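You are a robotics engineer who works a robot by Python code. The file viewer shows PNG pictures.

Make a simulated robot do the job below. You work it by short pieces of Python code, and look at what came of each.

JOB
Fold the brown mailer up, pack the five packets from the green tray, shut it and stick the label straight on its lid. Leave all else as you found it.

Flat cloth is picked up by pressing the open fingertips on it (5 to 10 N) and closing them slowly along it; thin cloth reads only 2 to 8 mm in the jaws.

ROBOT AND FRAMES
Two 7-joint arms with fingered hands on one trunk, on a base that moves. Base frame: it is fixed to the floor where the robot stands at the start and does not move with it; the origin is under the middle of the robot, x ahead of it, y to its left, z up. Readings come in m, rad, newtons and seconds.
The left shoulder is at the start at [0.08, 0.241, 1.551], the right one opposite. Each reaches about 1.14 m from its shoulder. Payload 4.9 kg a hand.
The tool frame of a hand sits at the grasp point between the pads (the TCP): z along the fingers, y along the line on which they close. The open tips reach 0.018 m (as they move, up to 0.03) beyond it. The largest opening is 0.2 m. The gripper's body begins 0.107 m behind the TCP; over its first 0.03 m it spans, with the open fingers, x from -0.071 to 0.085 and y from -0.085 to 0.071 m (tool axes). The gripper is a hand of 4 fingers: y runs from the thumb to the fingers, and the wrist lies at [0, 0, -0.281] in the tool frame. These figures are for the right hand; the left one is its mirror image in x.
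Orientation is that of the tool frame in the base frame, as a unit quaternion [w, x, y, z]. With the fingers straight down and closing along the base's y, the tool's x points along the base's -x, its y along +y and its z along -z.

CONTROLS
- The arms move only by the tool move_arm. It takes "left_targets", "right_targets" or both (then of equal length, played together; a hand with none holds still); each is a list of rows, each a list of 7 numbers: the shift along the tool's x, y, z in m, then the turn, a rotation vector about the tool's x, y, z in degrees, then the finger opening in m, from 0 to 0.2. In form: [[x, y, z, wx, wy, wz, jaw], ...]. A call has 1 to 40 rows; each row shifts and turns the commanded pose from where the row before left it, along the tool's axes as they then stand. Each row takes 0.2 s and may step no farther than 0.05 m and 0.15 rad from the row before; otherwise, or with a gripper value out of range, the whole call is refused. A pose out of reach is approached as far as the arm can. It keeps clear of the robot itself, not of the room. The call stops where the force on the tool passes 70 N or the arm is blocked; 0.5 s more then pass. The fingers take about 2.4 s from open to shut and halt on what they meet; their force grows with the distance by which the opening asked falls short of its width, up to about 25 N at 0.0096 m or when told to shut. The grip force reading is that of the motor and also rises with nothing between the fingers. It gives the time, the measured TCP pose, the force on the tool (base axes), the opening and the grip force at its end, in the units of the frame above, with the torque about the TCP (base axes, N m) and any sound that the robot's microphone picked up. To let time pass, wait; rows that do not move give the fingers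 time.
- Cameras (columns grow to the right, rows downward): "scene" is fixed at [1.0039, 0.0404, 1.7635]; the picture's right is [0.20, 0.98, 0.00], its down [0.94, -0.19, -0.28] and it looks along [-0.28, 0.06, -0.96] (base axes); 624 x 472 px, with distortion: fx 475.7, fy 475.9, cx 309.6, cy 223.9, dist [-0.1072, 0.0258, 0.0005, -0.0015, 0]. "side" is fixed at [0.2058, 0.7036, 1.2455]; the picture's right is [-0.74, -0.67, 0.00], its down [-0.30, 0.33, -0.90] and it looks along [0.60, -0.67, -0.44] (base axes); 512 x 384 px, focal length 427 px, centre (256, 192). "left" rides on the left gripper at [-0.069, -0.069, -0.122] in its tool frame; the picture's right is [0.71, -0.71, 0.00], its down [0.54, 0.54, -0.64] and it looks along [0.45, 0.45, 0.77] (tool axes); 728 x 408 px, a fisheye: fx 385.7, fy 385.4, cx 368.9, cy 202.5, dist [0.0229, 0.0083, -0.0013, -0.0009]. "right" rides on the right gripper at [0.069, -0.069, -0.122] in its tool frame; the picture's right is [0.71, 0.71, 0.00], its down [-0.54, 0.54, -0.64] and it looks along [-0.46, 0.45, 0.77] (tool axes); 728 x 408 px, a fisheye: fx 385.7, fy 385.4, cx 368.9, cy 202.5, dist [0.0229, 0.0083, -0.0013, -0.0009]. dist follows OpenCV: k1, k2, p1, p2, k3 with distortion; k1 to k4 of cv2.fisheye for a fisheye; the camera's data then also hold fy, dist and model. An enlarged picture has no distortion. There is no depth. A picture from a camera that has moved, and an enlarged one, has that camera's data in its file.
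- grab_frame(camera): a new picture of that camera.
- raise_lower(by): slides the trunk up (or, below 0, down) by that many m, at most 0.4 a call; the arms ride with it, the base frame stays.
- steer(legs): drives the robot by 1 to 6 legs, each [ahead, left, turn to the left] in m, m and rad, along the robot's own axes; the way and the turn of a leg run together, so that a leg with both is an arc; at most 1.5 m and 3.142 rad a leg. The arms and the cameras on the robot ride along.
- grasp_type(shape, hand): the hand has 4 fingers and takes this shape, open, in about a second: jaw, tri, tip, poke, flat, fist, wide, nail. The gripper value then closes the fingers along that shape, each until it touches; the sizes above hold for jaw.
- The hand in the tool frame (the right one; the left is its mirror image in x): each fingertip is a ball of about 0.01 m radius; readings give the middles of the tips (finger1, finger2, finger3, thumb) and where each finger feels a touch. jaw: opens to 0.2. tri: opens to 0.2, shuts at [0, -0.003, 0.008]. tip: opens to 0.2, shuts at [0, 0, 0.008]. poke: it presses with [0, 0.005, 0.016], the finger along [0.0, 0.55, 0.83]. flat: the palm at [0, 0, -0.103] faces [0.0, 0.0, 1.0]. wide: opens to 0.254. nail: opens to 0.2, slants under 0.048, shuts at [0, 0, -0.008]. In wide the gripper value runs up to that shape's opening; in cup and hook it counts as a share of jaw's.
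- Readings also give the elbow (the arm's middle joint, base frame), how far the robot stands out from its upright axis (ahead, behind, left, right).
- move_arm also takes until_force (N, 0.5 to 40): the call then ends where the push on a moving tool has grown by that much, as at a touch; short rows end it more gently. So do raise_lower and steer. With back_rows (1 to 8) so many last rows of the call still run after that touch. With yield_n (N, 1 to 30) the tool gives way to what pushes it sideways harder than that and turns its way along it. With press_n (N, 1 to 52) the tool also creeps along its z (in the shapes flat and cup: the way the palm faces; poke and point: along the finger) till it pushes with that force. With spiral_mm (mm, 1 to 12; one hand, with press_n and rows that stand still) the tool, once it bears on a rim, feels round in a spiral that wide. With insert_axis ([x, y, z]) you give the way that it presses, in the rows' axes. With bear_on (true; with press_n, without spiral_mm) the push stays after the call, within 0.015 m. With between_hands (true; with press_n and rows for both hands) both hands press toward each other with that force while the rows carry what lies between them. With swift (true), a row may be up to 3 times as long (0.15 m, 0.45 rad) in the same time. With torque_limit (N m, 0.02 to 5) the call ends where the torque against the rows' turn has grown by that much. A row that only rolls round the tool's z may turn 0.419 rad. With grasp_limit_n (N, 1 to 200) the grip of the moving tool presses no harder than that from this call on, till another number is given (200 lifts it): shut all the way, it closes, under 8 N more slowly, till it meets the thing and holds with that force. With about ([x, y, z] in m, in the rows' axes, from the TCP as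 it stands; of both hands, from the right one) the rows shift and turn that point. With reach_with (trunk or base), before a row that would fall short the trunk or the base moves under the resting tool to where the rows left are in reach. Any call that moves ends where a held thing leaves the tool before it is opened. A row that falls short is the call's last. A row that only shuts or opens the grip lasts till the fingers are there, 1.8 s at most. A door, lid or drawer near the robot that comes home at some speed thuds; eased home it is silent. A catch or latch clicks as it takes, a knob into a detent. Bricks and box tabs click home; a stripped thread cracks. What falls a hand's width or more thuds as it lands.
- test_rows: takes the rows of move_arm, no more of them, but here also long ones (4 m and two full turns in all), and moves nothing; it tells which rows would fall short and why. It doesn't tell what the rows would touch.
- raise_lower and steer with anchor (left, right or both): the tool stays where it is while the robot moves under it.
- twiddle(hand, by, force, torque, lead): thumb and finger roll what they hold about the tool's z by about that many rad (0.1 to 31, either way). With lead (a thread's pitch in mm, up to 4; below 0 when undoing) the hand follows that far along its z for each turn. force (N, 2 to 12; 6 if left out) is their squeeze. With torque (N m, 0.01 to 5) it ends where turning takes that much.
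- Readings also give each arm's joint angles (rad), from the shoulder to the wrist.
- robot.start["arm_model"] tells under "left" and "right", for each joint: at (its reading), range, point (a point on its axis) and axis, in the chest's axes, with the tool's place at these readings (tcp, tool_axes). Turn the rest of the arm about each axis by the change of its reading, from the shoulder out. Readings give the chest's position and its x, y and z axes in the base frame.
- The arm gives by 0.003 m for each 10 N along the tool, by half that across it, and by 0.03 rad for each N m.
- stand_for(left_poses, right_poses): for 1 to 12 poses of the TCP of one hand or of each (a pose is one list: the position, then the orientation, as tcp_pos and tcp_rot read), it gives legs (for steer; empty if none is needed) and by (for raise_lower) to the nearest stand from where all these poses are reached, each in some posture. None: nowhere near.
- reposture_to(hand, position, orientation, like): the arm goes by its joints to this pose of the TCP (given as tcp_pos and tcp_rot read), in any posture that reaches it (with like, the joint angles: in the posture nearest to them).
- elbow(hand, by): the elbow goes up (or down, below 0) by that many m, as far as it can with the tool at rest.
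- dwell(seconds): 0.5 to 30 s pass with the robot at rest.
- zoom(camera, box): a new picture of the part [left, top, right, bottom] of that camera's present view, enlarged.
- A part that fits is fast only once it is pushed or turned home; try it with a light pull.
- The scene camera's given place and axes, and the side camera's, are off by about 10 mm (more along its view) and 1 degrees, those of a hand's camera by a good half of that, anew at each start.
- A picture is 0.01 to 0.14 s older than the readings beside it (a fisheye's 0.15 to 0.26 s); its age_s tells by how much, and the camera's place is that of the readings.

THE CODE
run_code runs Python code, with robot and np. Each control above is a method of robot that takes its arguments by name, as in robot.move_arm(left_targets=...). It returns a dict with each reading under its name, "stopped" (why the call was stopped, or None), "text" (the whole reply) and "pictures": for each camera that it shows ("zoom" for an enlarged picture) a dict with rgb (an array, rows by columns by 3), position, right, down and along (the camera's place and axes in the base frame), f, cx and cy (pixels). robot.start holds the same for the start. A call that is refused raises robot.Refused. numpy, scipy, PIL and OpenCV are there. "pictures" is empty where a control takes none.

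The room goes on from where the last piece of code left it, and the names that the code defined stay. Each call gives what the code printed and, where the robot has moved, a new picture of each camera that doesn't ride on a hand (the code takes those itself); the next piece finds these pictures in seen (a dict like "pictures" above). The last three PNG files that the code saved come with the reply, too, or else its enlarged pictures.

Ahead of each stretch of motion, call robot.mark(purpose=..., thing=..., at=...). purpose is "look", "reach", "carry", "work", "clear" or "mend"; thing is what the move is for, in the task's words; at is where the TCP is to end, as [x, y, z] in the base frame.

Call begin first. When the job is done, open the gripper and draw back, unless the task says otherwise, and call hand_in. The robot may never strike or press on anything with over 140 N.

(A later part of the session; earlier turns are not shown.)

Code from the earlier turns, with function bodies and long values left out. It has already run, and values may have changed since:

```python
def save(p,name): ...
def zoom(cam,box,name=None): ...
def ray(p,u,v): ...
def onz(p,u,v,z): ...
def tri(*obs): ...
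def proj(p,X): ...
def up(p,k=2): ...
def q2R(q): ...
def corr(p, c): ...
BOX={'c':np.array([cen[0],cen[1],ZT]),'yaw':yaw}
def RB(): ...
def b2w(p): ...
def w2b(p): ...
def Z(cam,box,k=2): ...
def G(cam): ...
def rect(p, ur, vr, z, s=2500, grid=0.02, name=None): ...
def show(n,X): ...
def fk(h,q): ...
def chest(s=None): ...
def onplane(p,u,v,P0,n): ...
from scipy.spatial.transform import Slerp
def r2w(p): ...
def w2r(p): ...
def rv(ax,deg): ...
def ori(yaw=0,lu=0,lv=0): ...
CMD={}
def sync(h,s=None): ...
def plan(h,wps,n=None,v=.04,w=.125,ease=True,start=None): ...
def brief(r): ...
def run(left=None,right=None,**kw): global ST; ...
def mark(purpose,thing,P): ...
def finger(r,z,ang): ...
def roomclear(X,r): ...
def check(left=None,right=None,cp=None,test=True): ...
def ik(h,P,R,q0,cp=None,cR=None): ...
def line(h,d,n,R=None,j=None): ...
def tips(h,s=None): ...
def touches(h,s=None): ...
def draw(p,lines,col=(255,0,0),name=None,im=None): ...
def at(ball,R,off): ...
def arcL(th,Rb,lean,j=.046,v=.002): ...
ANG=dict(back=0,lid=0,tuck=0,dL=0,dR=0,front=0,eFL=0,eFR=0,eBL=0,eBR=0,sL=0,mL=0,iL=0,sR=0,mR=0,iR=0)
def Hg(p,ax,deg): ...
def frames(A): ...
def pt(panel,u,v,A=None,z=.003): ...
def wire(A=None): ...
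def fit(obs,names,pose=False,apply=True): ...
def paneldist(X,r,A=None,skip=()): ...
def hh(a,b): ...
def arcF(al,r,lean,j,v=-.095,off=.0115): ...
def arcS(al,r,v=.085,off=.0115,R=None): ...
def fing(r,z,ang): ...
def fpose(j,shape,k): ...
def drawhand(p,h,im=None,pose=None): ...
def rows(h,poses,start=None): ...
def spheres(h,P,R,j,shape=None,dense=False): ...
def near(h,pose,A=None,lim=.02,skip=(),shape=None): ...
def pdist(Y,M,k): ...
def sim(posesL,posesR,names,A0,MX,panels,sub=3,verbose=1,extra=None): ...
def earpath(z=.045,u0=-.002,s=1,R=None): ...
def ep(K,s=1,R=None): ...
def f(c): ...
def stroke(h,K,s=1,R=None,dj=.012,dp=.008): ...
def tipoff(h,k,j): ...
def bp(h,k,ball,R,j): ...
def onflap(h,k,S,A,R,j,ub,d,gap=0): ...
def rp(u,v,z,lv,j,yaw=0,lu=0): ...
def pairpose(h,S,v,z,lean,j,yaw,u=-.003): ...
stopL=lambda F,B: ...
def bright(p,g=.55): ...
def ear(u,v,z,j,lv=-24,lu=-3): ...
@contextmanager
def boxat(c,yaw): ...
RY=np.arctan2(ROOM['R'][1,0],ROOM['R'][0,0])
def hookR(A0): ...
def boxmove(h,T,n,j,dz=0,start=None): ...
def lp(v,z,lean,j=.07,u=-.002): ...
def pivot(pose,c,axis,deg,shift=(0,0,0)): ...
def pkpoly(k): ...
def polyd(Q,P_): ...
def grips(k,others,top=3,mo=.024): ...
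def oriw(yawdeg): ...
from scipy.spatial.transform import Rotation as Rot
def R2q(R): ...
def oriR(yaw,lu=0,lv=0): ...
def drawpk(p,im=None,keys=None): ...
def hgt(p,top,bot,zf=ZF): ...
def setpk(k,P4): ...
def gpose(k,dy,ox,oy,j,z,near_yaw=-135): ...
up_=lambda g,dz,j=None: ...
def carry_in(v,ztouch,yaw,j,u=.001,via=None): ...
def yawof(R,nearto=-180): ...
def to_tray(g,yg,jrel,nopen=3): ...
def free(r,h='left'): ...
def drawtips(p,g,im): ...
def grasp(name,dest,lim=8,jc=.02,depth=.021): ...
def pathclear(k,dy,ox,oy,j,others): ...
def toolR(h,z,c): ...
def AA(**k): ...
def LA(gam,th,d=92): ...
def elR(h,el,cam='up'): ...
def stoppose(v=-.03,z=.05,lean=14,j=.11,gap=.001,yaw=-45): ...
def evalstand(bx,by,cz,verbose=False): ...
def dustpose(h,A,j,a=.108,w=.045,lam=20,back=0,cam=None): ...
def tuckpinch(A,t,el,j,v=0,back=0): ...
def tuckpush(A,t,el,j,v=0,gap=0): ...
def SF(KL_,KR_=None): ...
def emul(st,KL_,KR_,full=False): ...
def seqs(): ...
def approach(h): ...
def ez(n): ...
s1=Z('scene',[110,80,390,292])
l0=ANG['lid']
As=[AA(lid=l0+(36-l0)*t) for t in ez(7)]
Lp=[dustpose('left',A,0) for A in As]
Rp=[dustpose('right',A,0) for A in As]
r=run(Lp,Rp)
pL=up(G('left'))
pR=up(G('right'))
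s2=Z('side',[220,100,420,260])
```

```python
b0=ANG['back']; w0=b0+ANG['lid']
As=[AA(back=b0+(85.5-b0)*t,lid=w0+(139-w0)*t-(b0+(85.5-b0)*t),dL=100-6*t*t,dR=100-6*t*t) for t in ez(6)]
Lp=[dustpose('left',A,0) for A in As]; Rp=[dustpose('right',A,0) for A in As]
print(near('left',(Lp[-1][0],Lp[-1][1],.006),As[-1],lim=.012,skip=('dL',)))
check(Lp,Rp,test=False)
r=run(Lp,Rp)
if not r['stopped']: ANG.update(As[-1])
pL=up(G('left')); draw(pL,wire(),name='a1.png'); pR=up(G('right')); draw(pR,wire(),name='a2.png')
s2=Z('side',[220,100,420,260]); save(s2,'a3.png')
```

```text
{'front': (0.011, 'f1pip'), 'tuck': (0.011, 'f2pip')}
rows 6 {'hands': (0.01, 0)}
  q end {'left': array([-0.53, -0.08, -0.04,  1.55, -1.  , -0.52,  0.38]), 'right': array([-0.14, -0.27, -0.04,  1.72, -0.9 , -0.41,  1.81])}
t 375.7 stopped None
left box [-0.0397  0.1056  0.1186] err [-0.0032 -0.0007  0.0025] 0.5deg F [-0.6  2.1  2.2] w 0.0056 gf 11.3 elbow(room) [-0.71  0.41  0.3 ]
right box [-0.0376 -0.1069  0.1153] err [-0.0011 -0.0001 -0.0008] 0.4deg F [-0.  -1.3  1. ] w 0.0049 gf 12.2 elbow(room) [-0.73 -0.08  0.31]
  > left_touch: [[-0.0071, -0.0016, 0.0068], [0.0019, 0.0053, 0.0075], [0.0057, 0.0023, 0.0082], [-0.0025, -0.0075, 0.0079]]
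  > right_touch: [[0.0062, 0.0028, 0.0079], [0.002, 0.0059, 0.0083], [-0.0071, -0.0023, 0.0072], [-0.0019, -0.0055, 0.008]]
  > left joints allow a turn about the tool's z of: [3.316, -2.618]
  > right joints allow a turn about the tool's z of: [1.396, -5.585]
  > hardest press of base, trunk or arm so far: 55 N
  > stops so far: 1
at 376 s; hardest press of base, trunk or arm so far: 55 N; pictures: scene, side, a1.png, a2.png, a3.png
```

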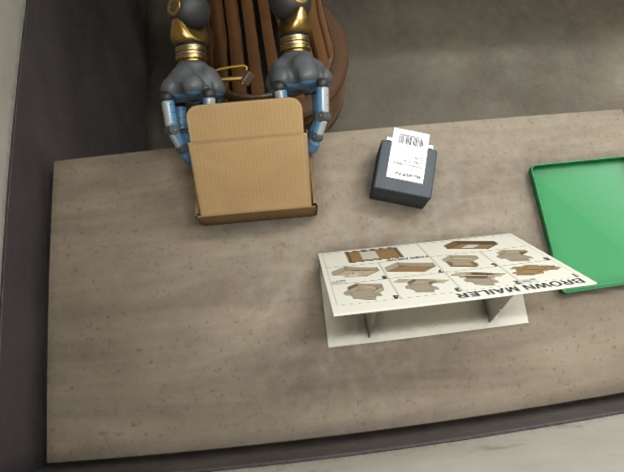

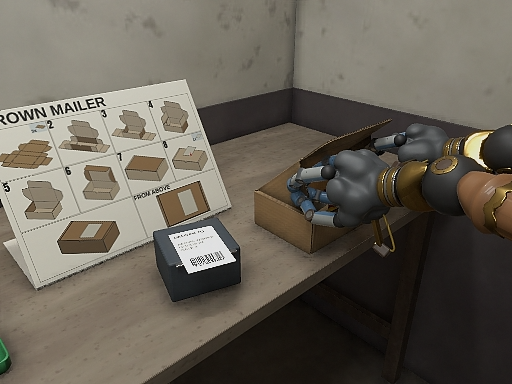

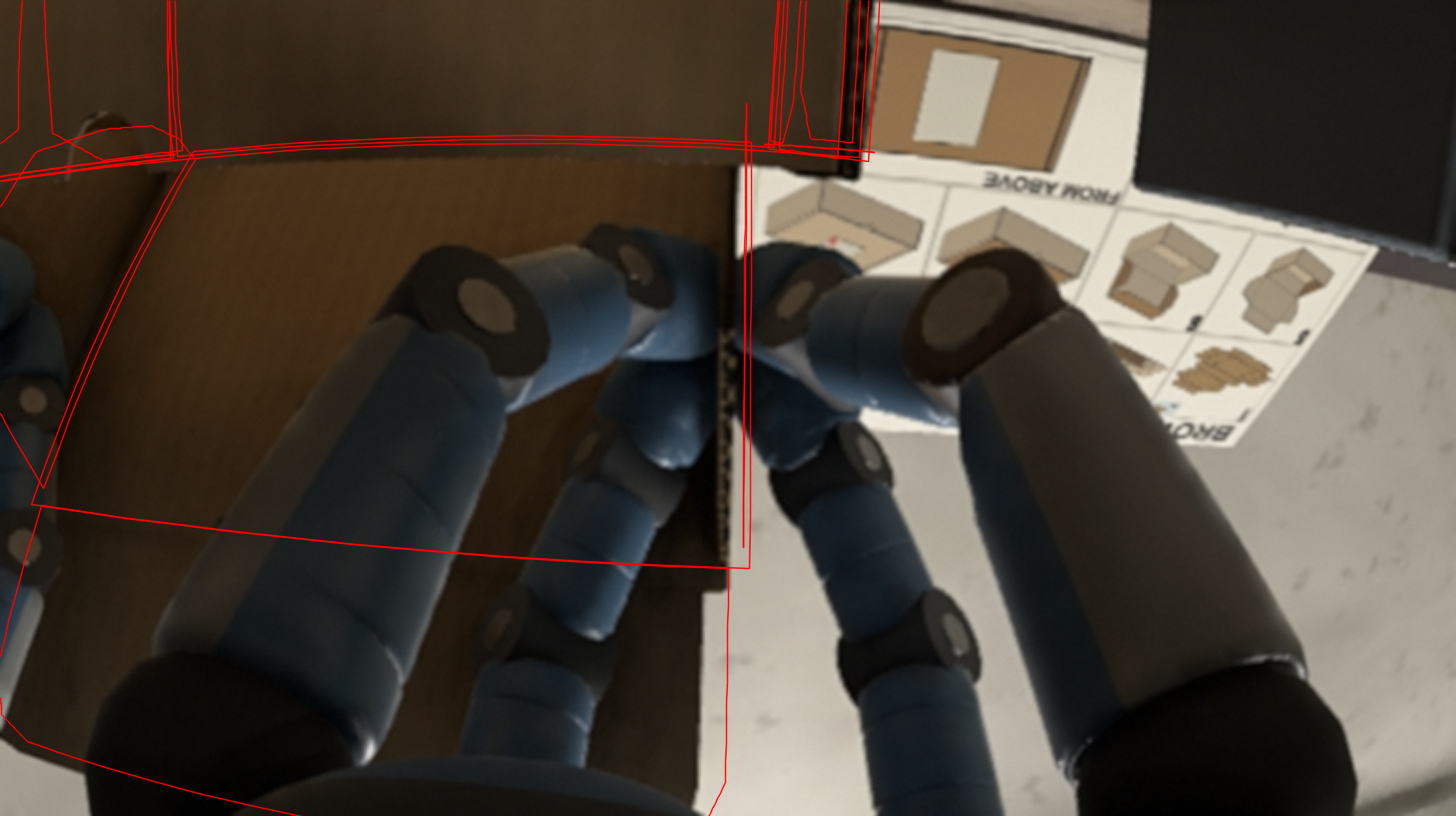

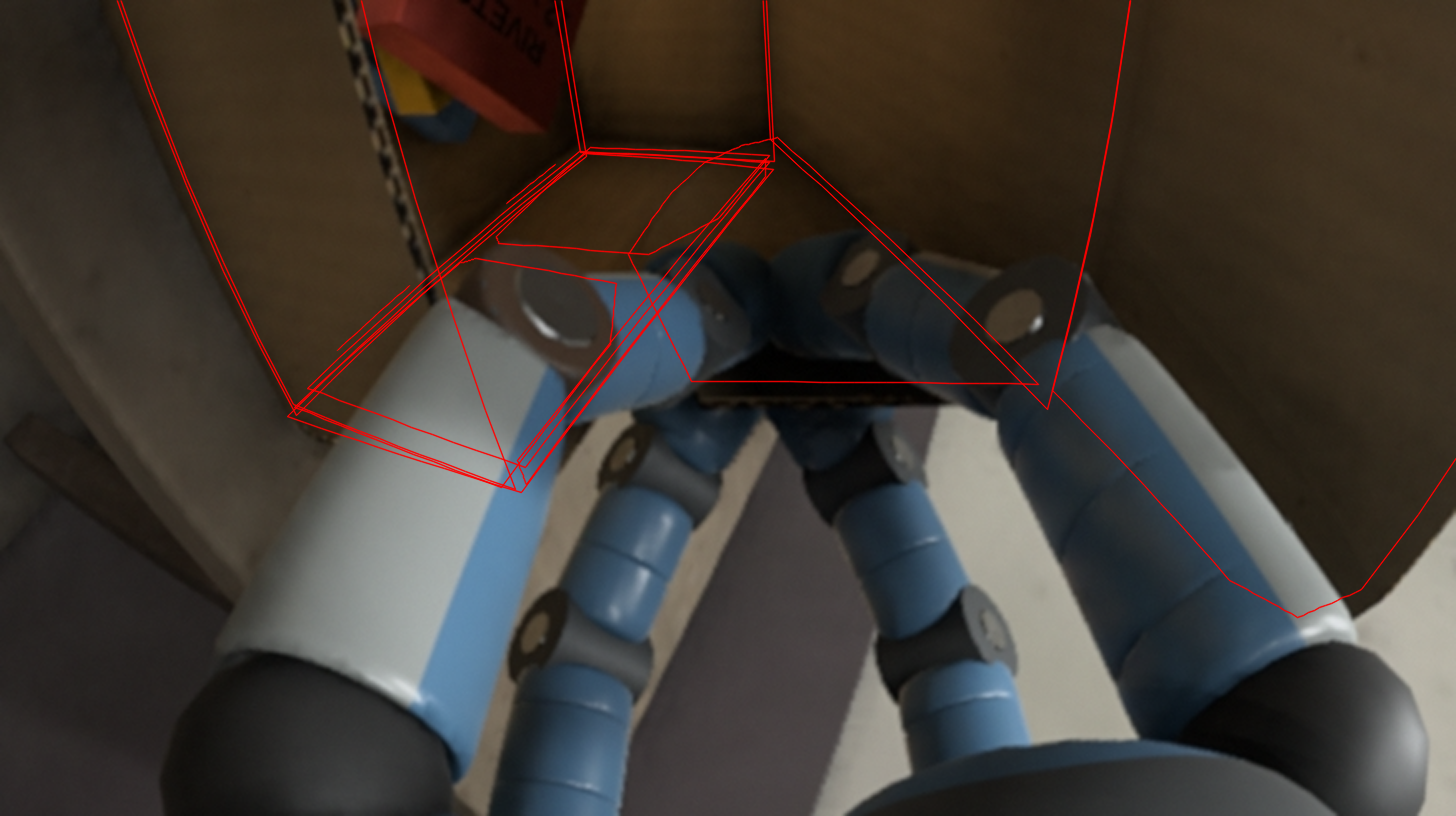

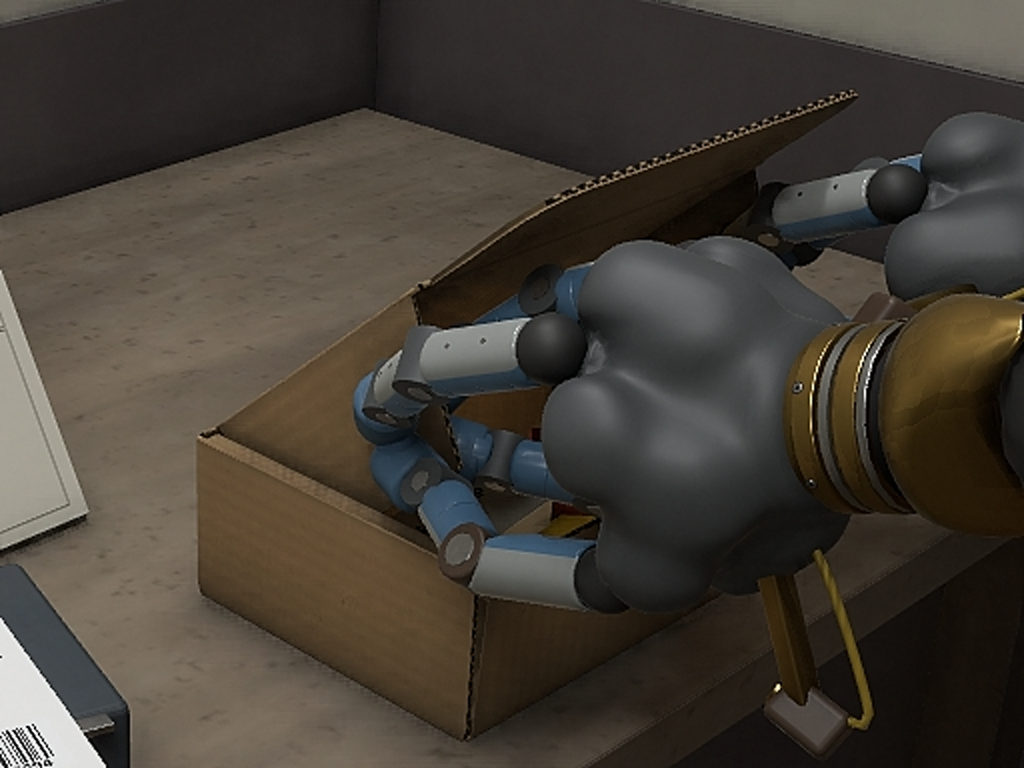

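```python
mark('clear','dust flaps of the mailer',CMD['left'][0])
r=run(line('left',[0,0,0],1,j=.027),line('right',[0,0,0],1,j=.027))
pR=up(G('right')); draw(pR,wire(),name='a1.png')
s1=Z('scene',[130,70,370,251]); save(s1,'a2.png')
s2=Z('side',[220,100,420,260]); save(s2,'a3.png')
```

```text
t 377.9 stopped None
left box [-0.0385  0.1061  0.1168] err [-0.002  -0.0003  0.0007] 0.4deg F [1.1 0.4 0.8] w 0.0264 gf 0.0 elbow(room) [-0.71  0.41  0.3 ]
right box [-0.0372 -0.1069  0.1132] err [-0.0007 -0.0001 -0.0029] 0.4deg F [-0.8  0.3 -1.3] w 0.0261 gf 0.0 elbow(room) [-0.73 -0.08  0.31]
  > left_mean force: [-0.04, 0.77, 0.98]
  > left_touch: [-, -, [0.0211, 0.0045, 0.0199], -]
  > right_mean force: [-0.14, -0.39, 0.08]
  > left joints allow a turn about the tool's z of: [3.316, -2.618]
  > right joints allow a turn about the tool's z of: [1.396, -5.585]
  > hardest press of base, trunk or arm so far: 55 N
  > stops so far: 1
at 378 s; hardest press of base, trunk or arm so far: 55 N; pictures: scene, side, a1.png, a2.png, a3.png
```

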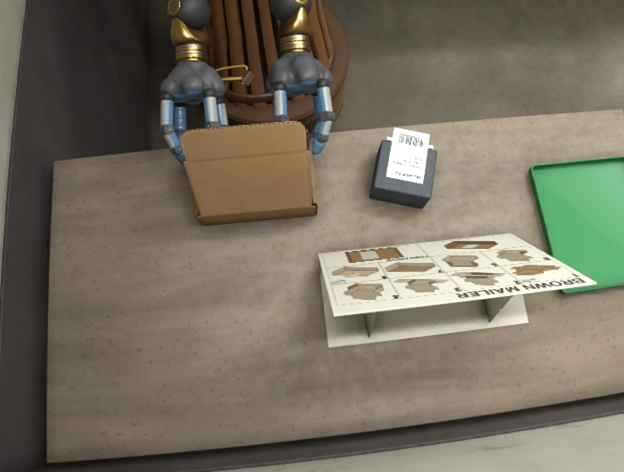

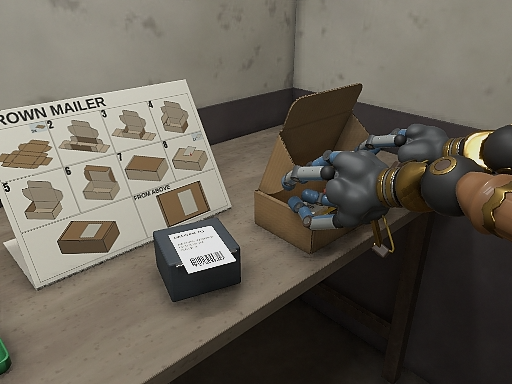

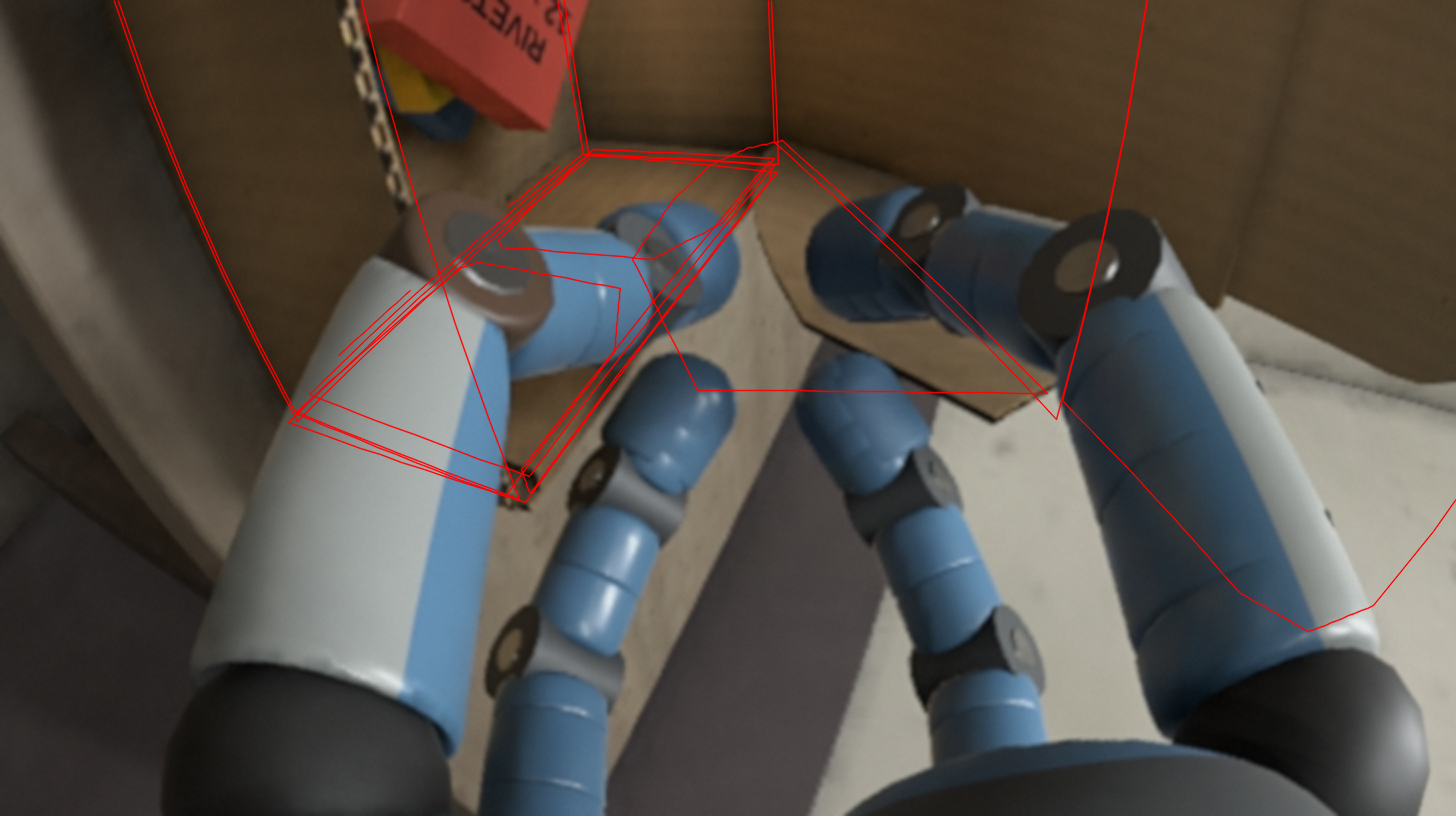

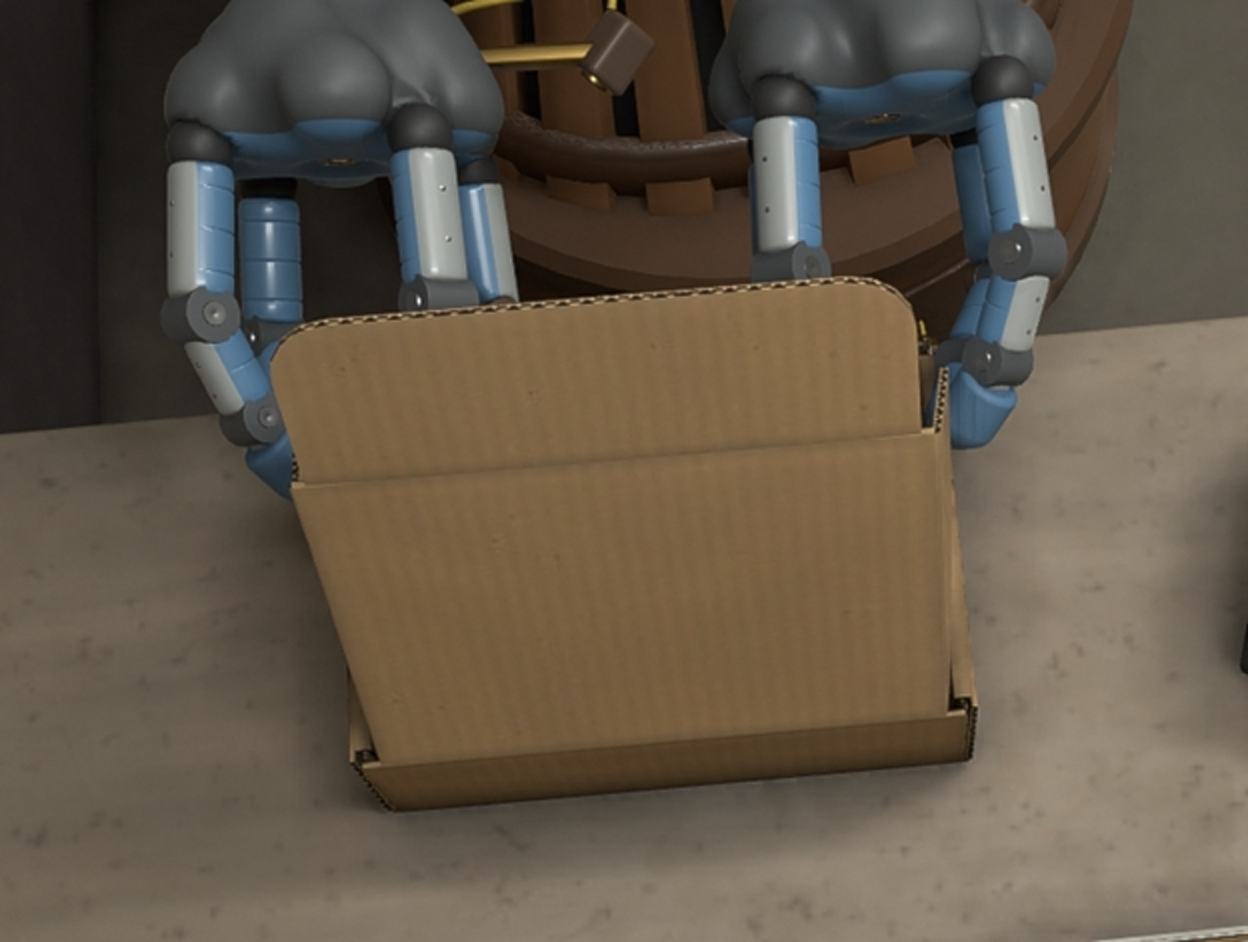

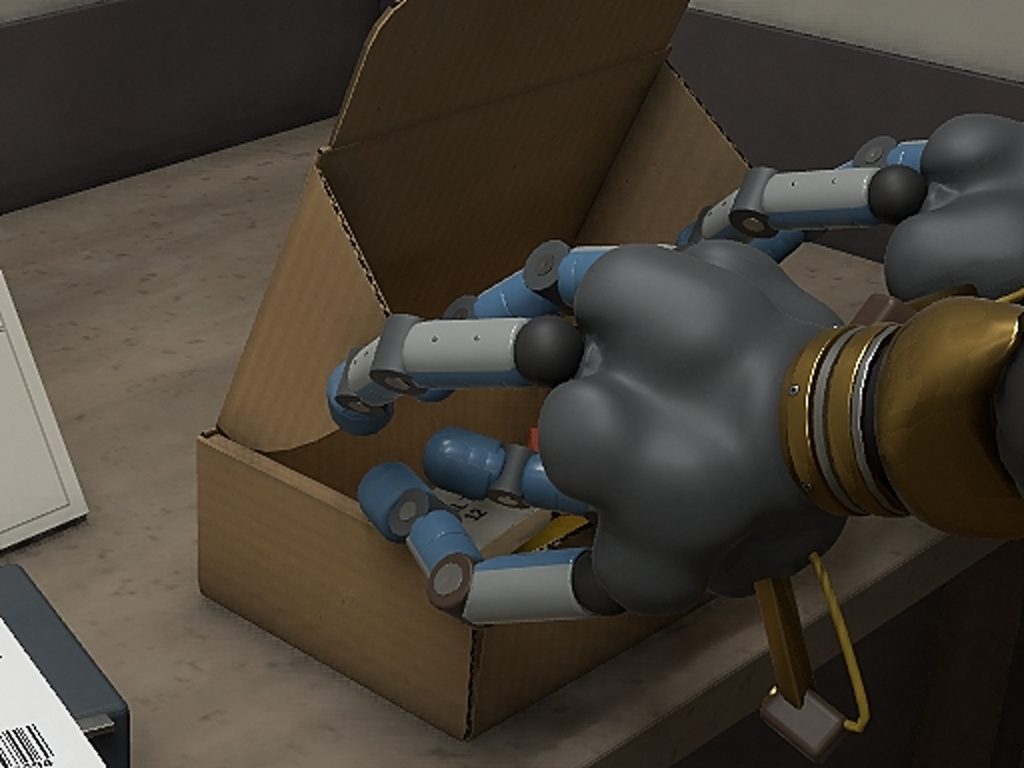

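```python
obs=[(s1,'lid',.301,-.11,291,485),(s1,'lid',.301,.11,934,430),(s1,'dL',.271,.176,944,369),(s1,'base',.078,-.122,392,810),(s1,'base',.078,.122,970,759),(s1,'lid',.151,-.11,380,764),(s1,'lid',.151,.11,948,712),
(s2,'lid',.301,.11,319,149),(s2,'dL',.271,.176,390,318),(s2,'base',-.0775,.1225,467,739),(s2,'base',.0775,.1225,200,593),(pR,'dR',.271,-.176,995,419),(pR,'dR',.217,-.176,803,322),(pR,'lid',.301,-.11,1224,303)]
fit(obs,['back','lid','dL','dR'],pose=True)
print(w2r(BOX['c']),np.degrees(BOX['yaw']-RY), 'beta',ANG['back']+ANG['lid']-90)
z1=Z('side',[250,170,310,215]); save(bright(z1['rgb']) if False else z1,'a1.png')
z2=Z('right',[330,50,430,130]); save(z2,'a2.png')
z3=Z('left',[320,40,440,180]); save(z3,'a3.png')
```

```text
{'back': np.float64(85.7), 'lid': np.float64(26.6), 'dL': np.float64(81.5), 'dR': np.float64(82.2)} pose [-3.3 -0.5  0.8] res [-1.  4.  1.  3.  1.  1.  1.  1.  4. -1.  4. -0. -0.  1.  1.  2.  2.  4. -1.  6. -3. -1.  5.  0.  2.  0. -5. 10.]
[-0.0421  0.1288  0.    ] -0.6722333789215639 beta 22.233179186258823
at 378 s; hardest press of base, trunk or arm so far: 55 N; pictures: a1.png, a2.png, a3.png
```

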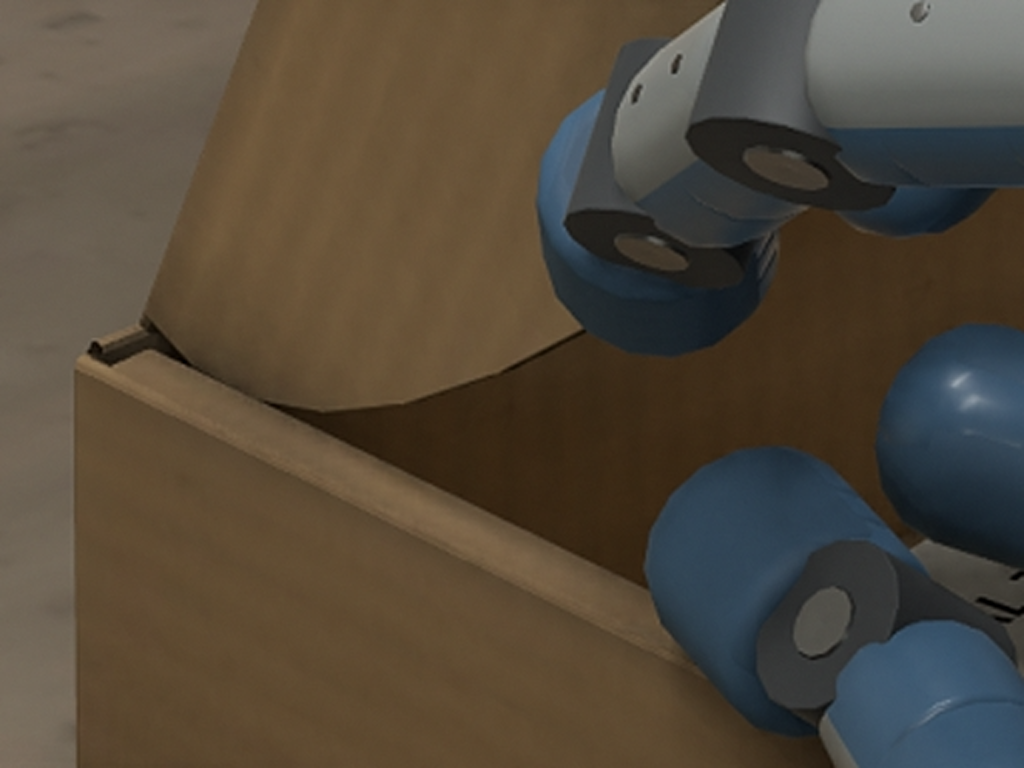

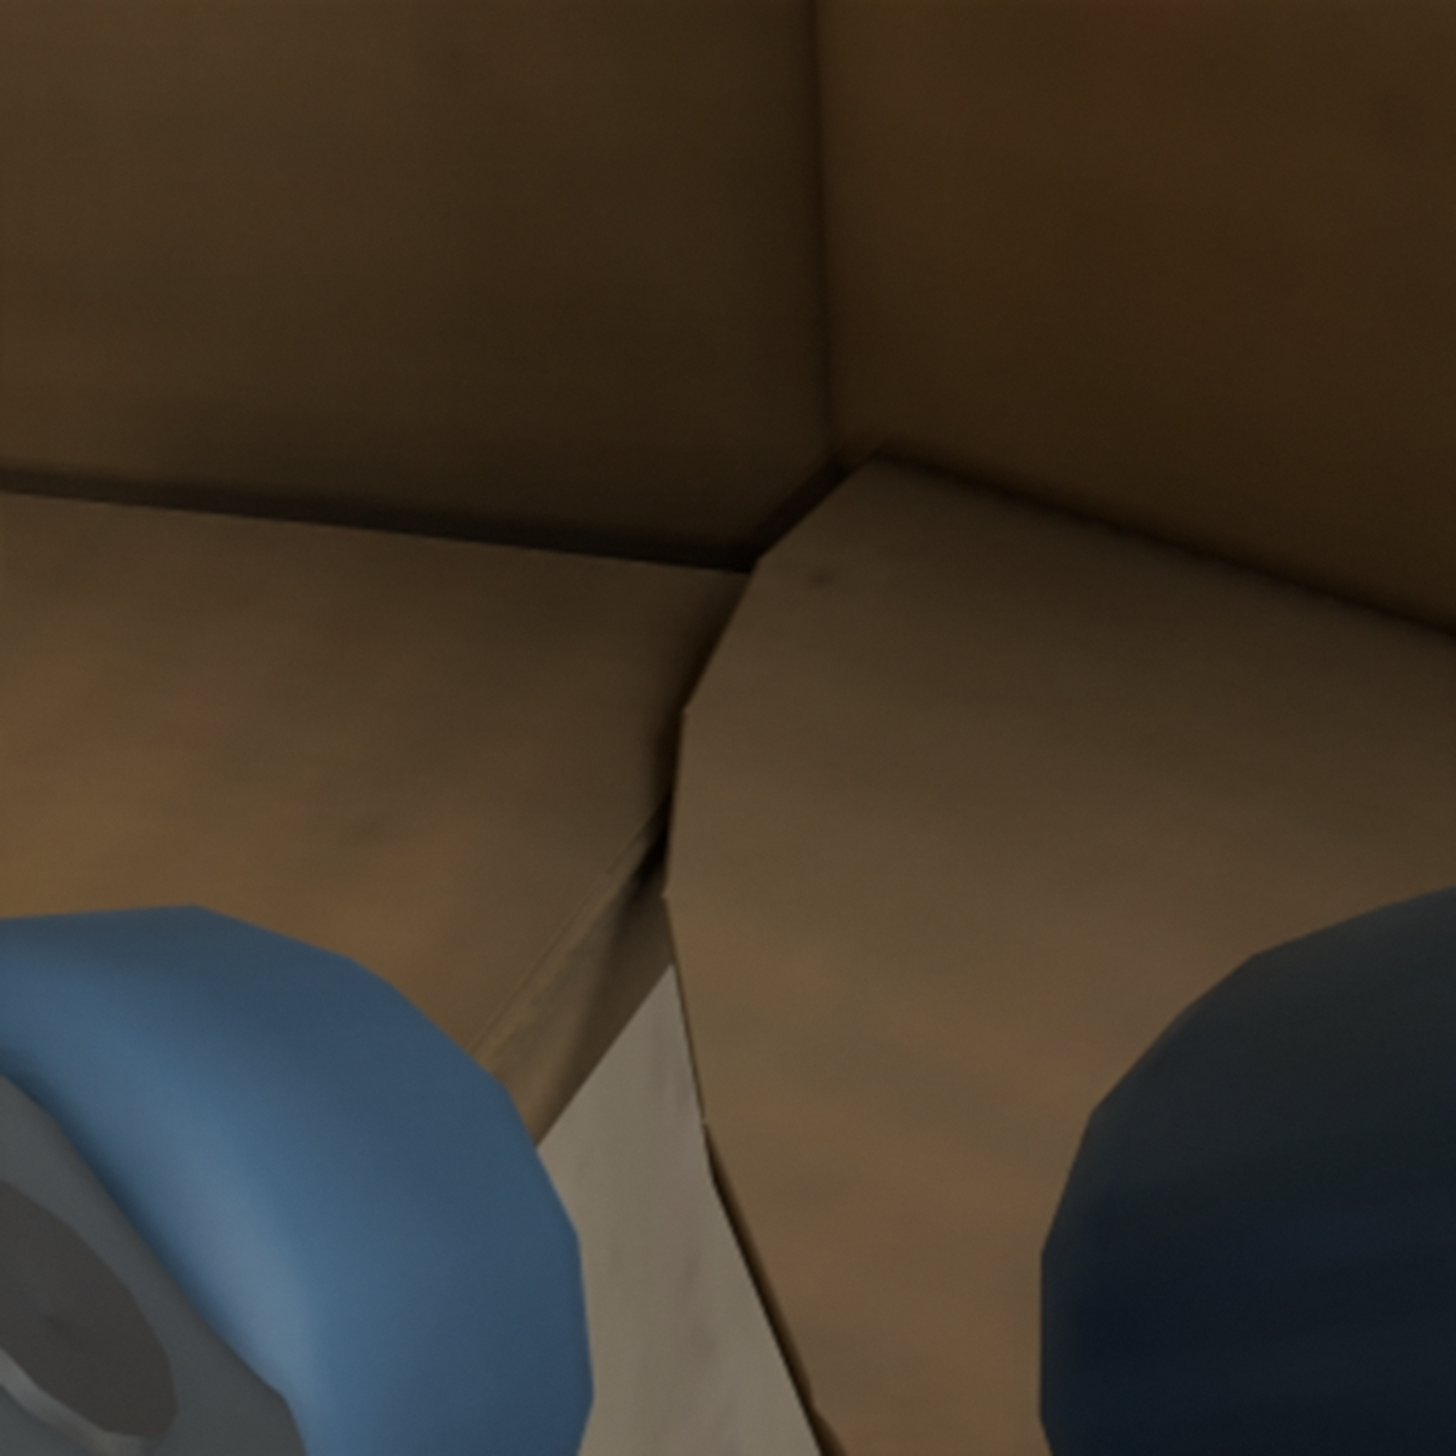

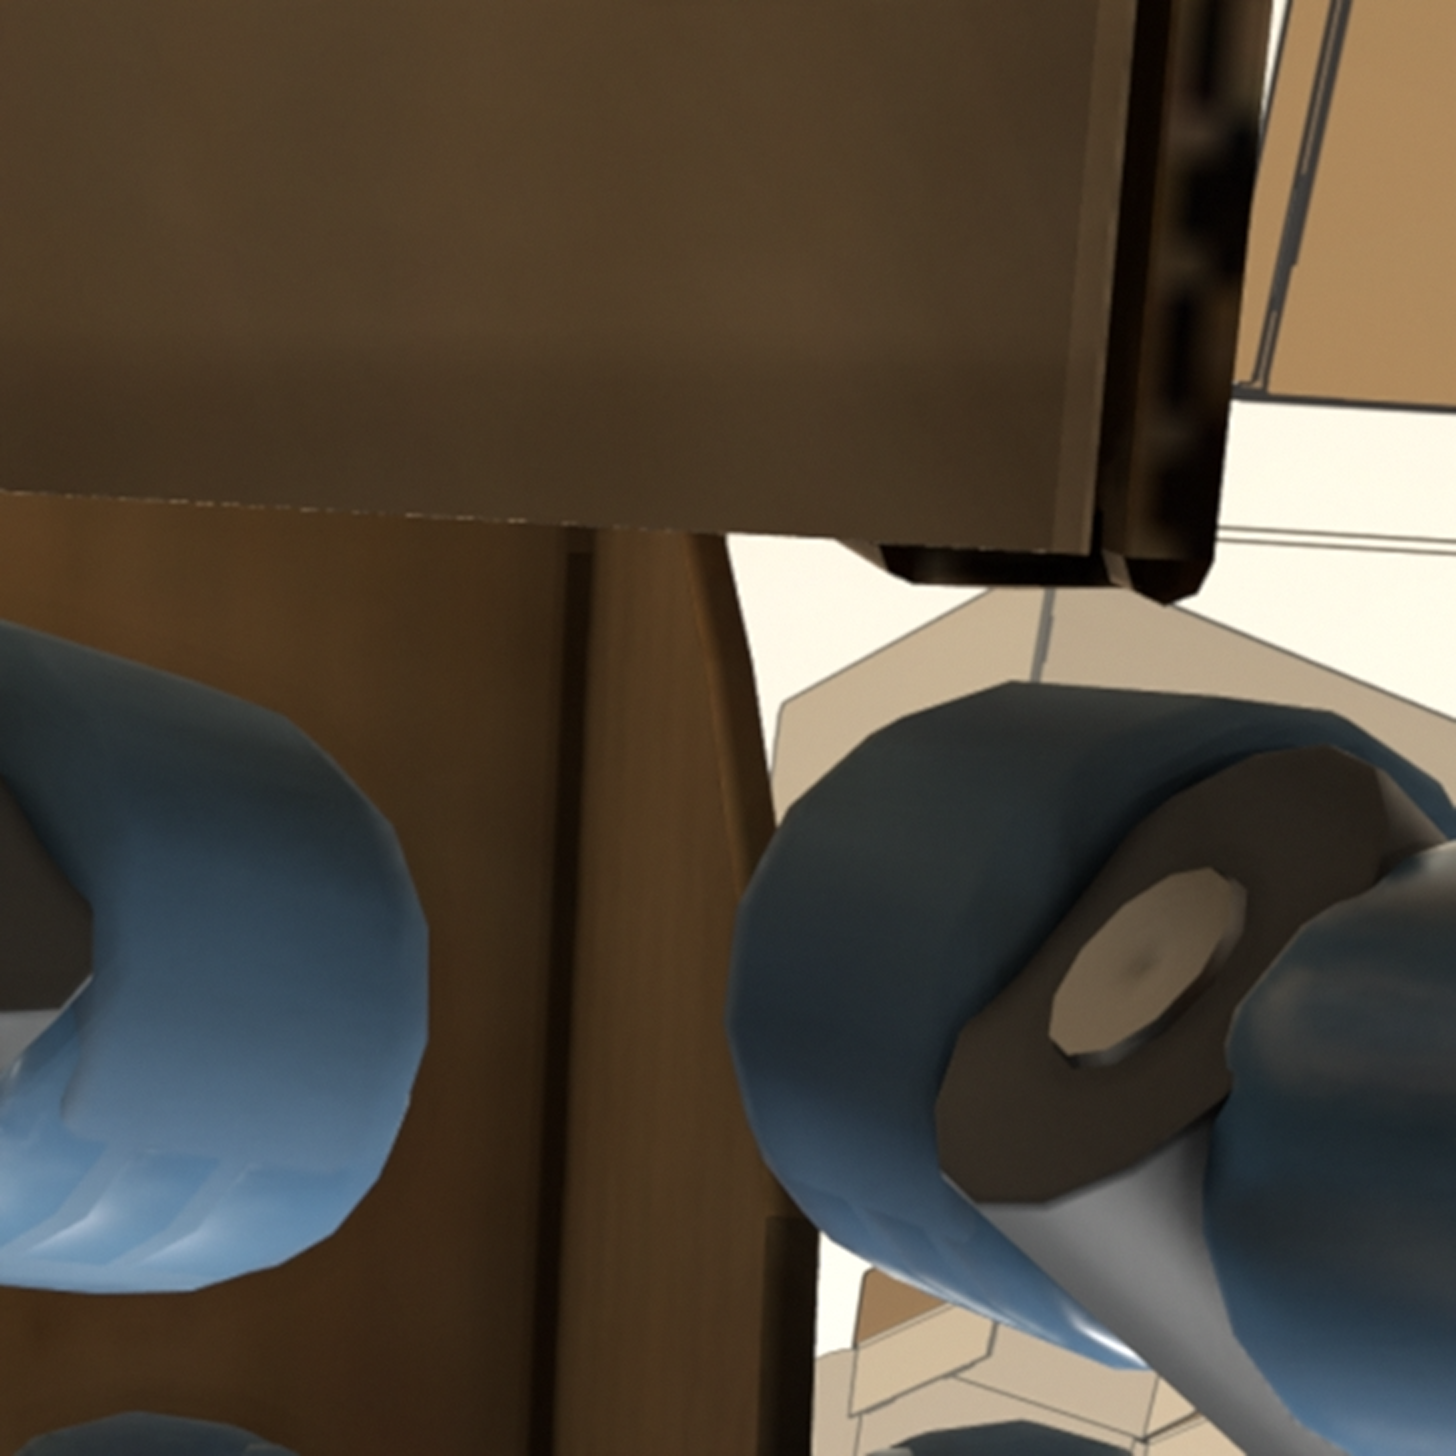

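```python
sync('left'); sync('right')
def repinch(h):
    s=1 if h=='left' else -1; P0,R0,_=CMD[h]; T=dustpose(h,AA(dL=83,dR=83),.044); sl=Slerp([0,1],Rot.from_matrix([R0,T[1]])); b=w2b(P0); t=w2b(T[0])
    return [(b2w([b[0]-.002,s*.116,b[2]+.008]),sl(.2).as_matrix(),.046),(b2w([b[0]+.004,s*.1195,b[2]+.03]),sl(.6).as_matrix(),.046),T]
Lp=plan('left',repinch('left'),n=8); Rp=plan('right',repinch('right'),n=8)
for a,b in zip(Lp,Rp): print(np.round(w2b(a[0]),3),round(a[2],3),near('left',a,lim=.008),np.round(w2b(b[0]),3),near('right',b,lim=.008))
check(Lp,Rp)
```

```text
[-0.035  0.112  0.12 ] 0.035 {'dL': (0.002, 'f3tip')} [-0.037 -0.111  0.116] {'dR': (0.004, 'f2tip'), 'sR': (0.007, 'f3tip'), 'mR': (0.007, 'f3tip')}
[-0.036  0.116  0.124] 0.045 {'dL': (0.007, 'f3tip')} [-0.038 -0.116  0.121] {}
[-0.035  0.118  0.132] 0.046 {} [-0.037 -0.118  0.128] {}
[-0.032  0.119  0.141] 0.046 {} [-0.034 -0.119  0.138] {}
[-0.027  0.12   0.15 ] 0.046 {} [-0.029 -0.119  0.147] {}
[-0.02   0.119  0.157] 0.045 {} [-0.021 -0.118  0.155] {}
[-0.012  0.117  0.162] 0.044 {} [-0.013 -0.117  0.161] {}
[-0.006  0.116  0.165] 0.044 {} [-0.006 -0.116  0.165] {}
rows 8 {'hands': (0.038, 0)}
  q end {'left': array([-0.44,  0.09, -0.  ,  1.73, -0.19, -1.11, -0.57]), 'right': array([-0.1 , -0.07,  0.04,  1.91, -0.07, -1.11,  0.83])}
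  test: every row is in reach
left fingertips at the last pose, as now bent (base frame): [[0.628, 0.119, 0.928], [0.651, 0.113, 0.95], [0.659, 0.145, 0.95], [0.635, 0.151, 0.929]]
right fingertips at the last pose, as now bent (base frame): [[0.631, -0.08, 0.951], [0.63, -0.114, 0.953], [0.605, -0.115, 0.93], [0.606, -0.082, 0.929]]
at 378 s; hardest press of base, trunk or arm so far: 55 N; pictures: scene, side
```

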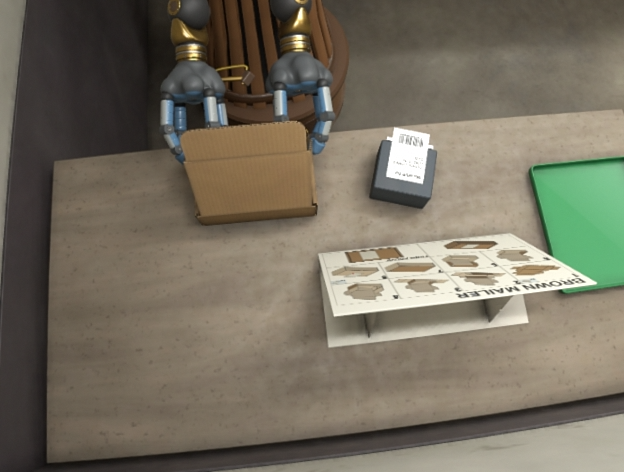

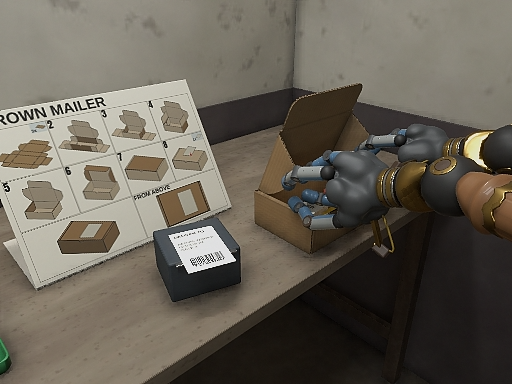

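```python
mark('mend','dust flaps of the mailer',Lp[-1][0])
r=run(Lp,Rp)
pL=up(G('left')); draw(pL,wire(),name='a1.png'); pR=up(G('right')); draw(pR,wire(),name='a2.png')
s1=Z('scene',[130,70,370,251]); draw(s1,wire(),name='a3.png')
```

```text
t 380.0 stopped None
left box [-0.0062  0.1146  0.1655] err [-0.0004 -0.0012  0.0002] 0.4deg F [-0.1  0.2  0.5] w 0.0449 gf 0.1 elbow(room) [-0.62  0.4   0.31]
right box [-0.0058 -0.1165  0.167 ] err [ 0.     -0.0007  0.0017] 0.5deg F [1.2 0.5 0.5] w 0.0438 gf 0.0 elbow(room) [-0.65 -0.07  0.3 ]
  > left joints allow a turn about the tool's z of: [2.443, -3.491]
  > right joints allow a turn about the tool's z of: [2.094, -3.84]
  > hardest press of base, trunk or arm so far: 55 N
  > stops so far: 1
at 380 s; hardest press of base, trunk or arm so far: 55 N; pictures: scene, side, a1.png, a2.png, a3.png
```

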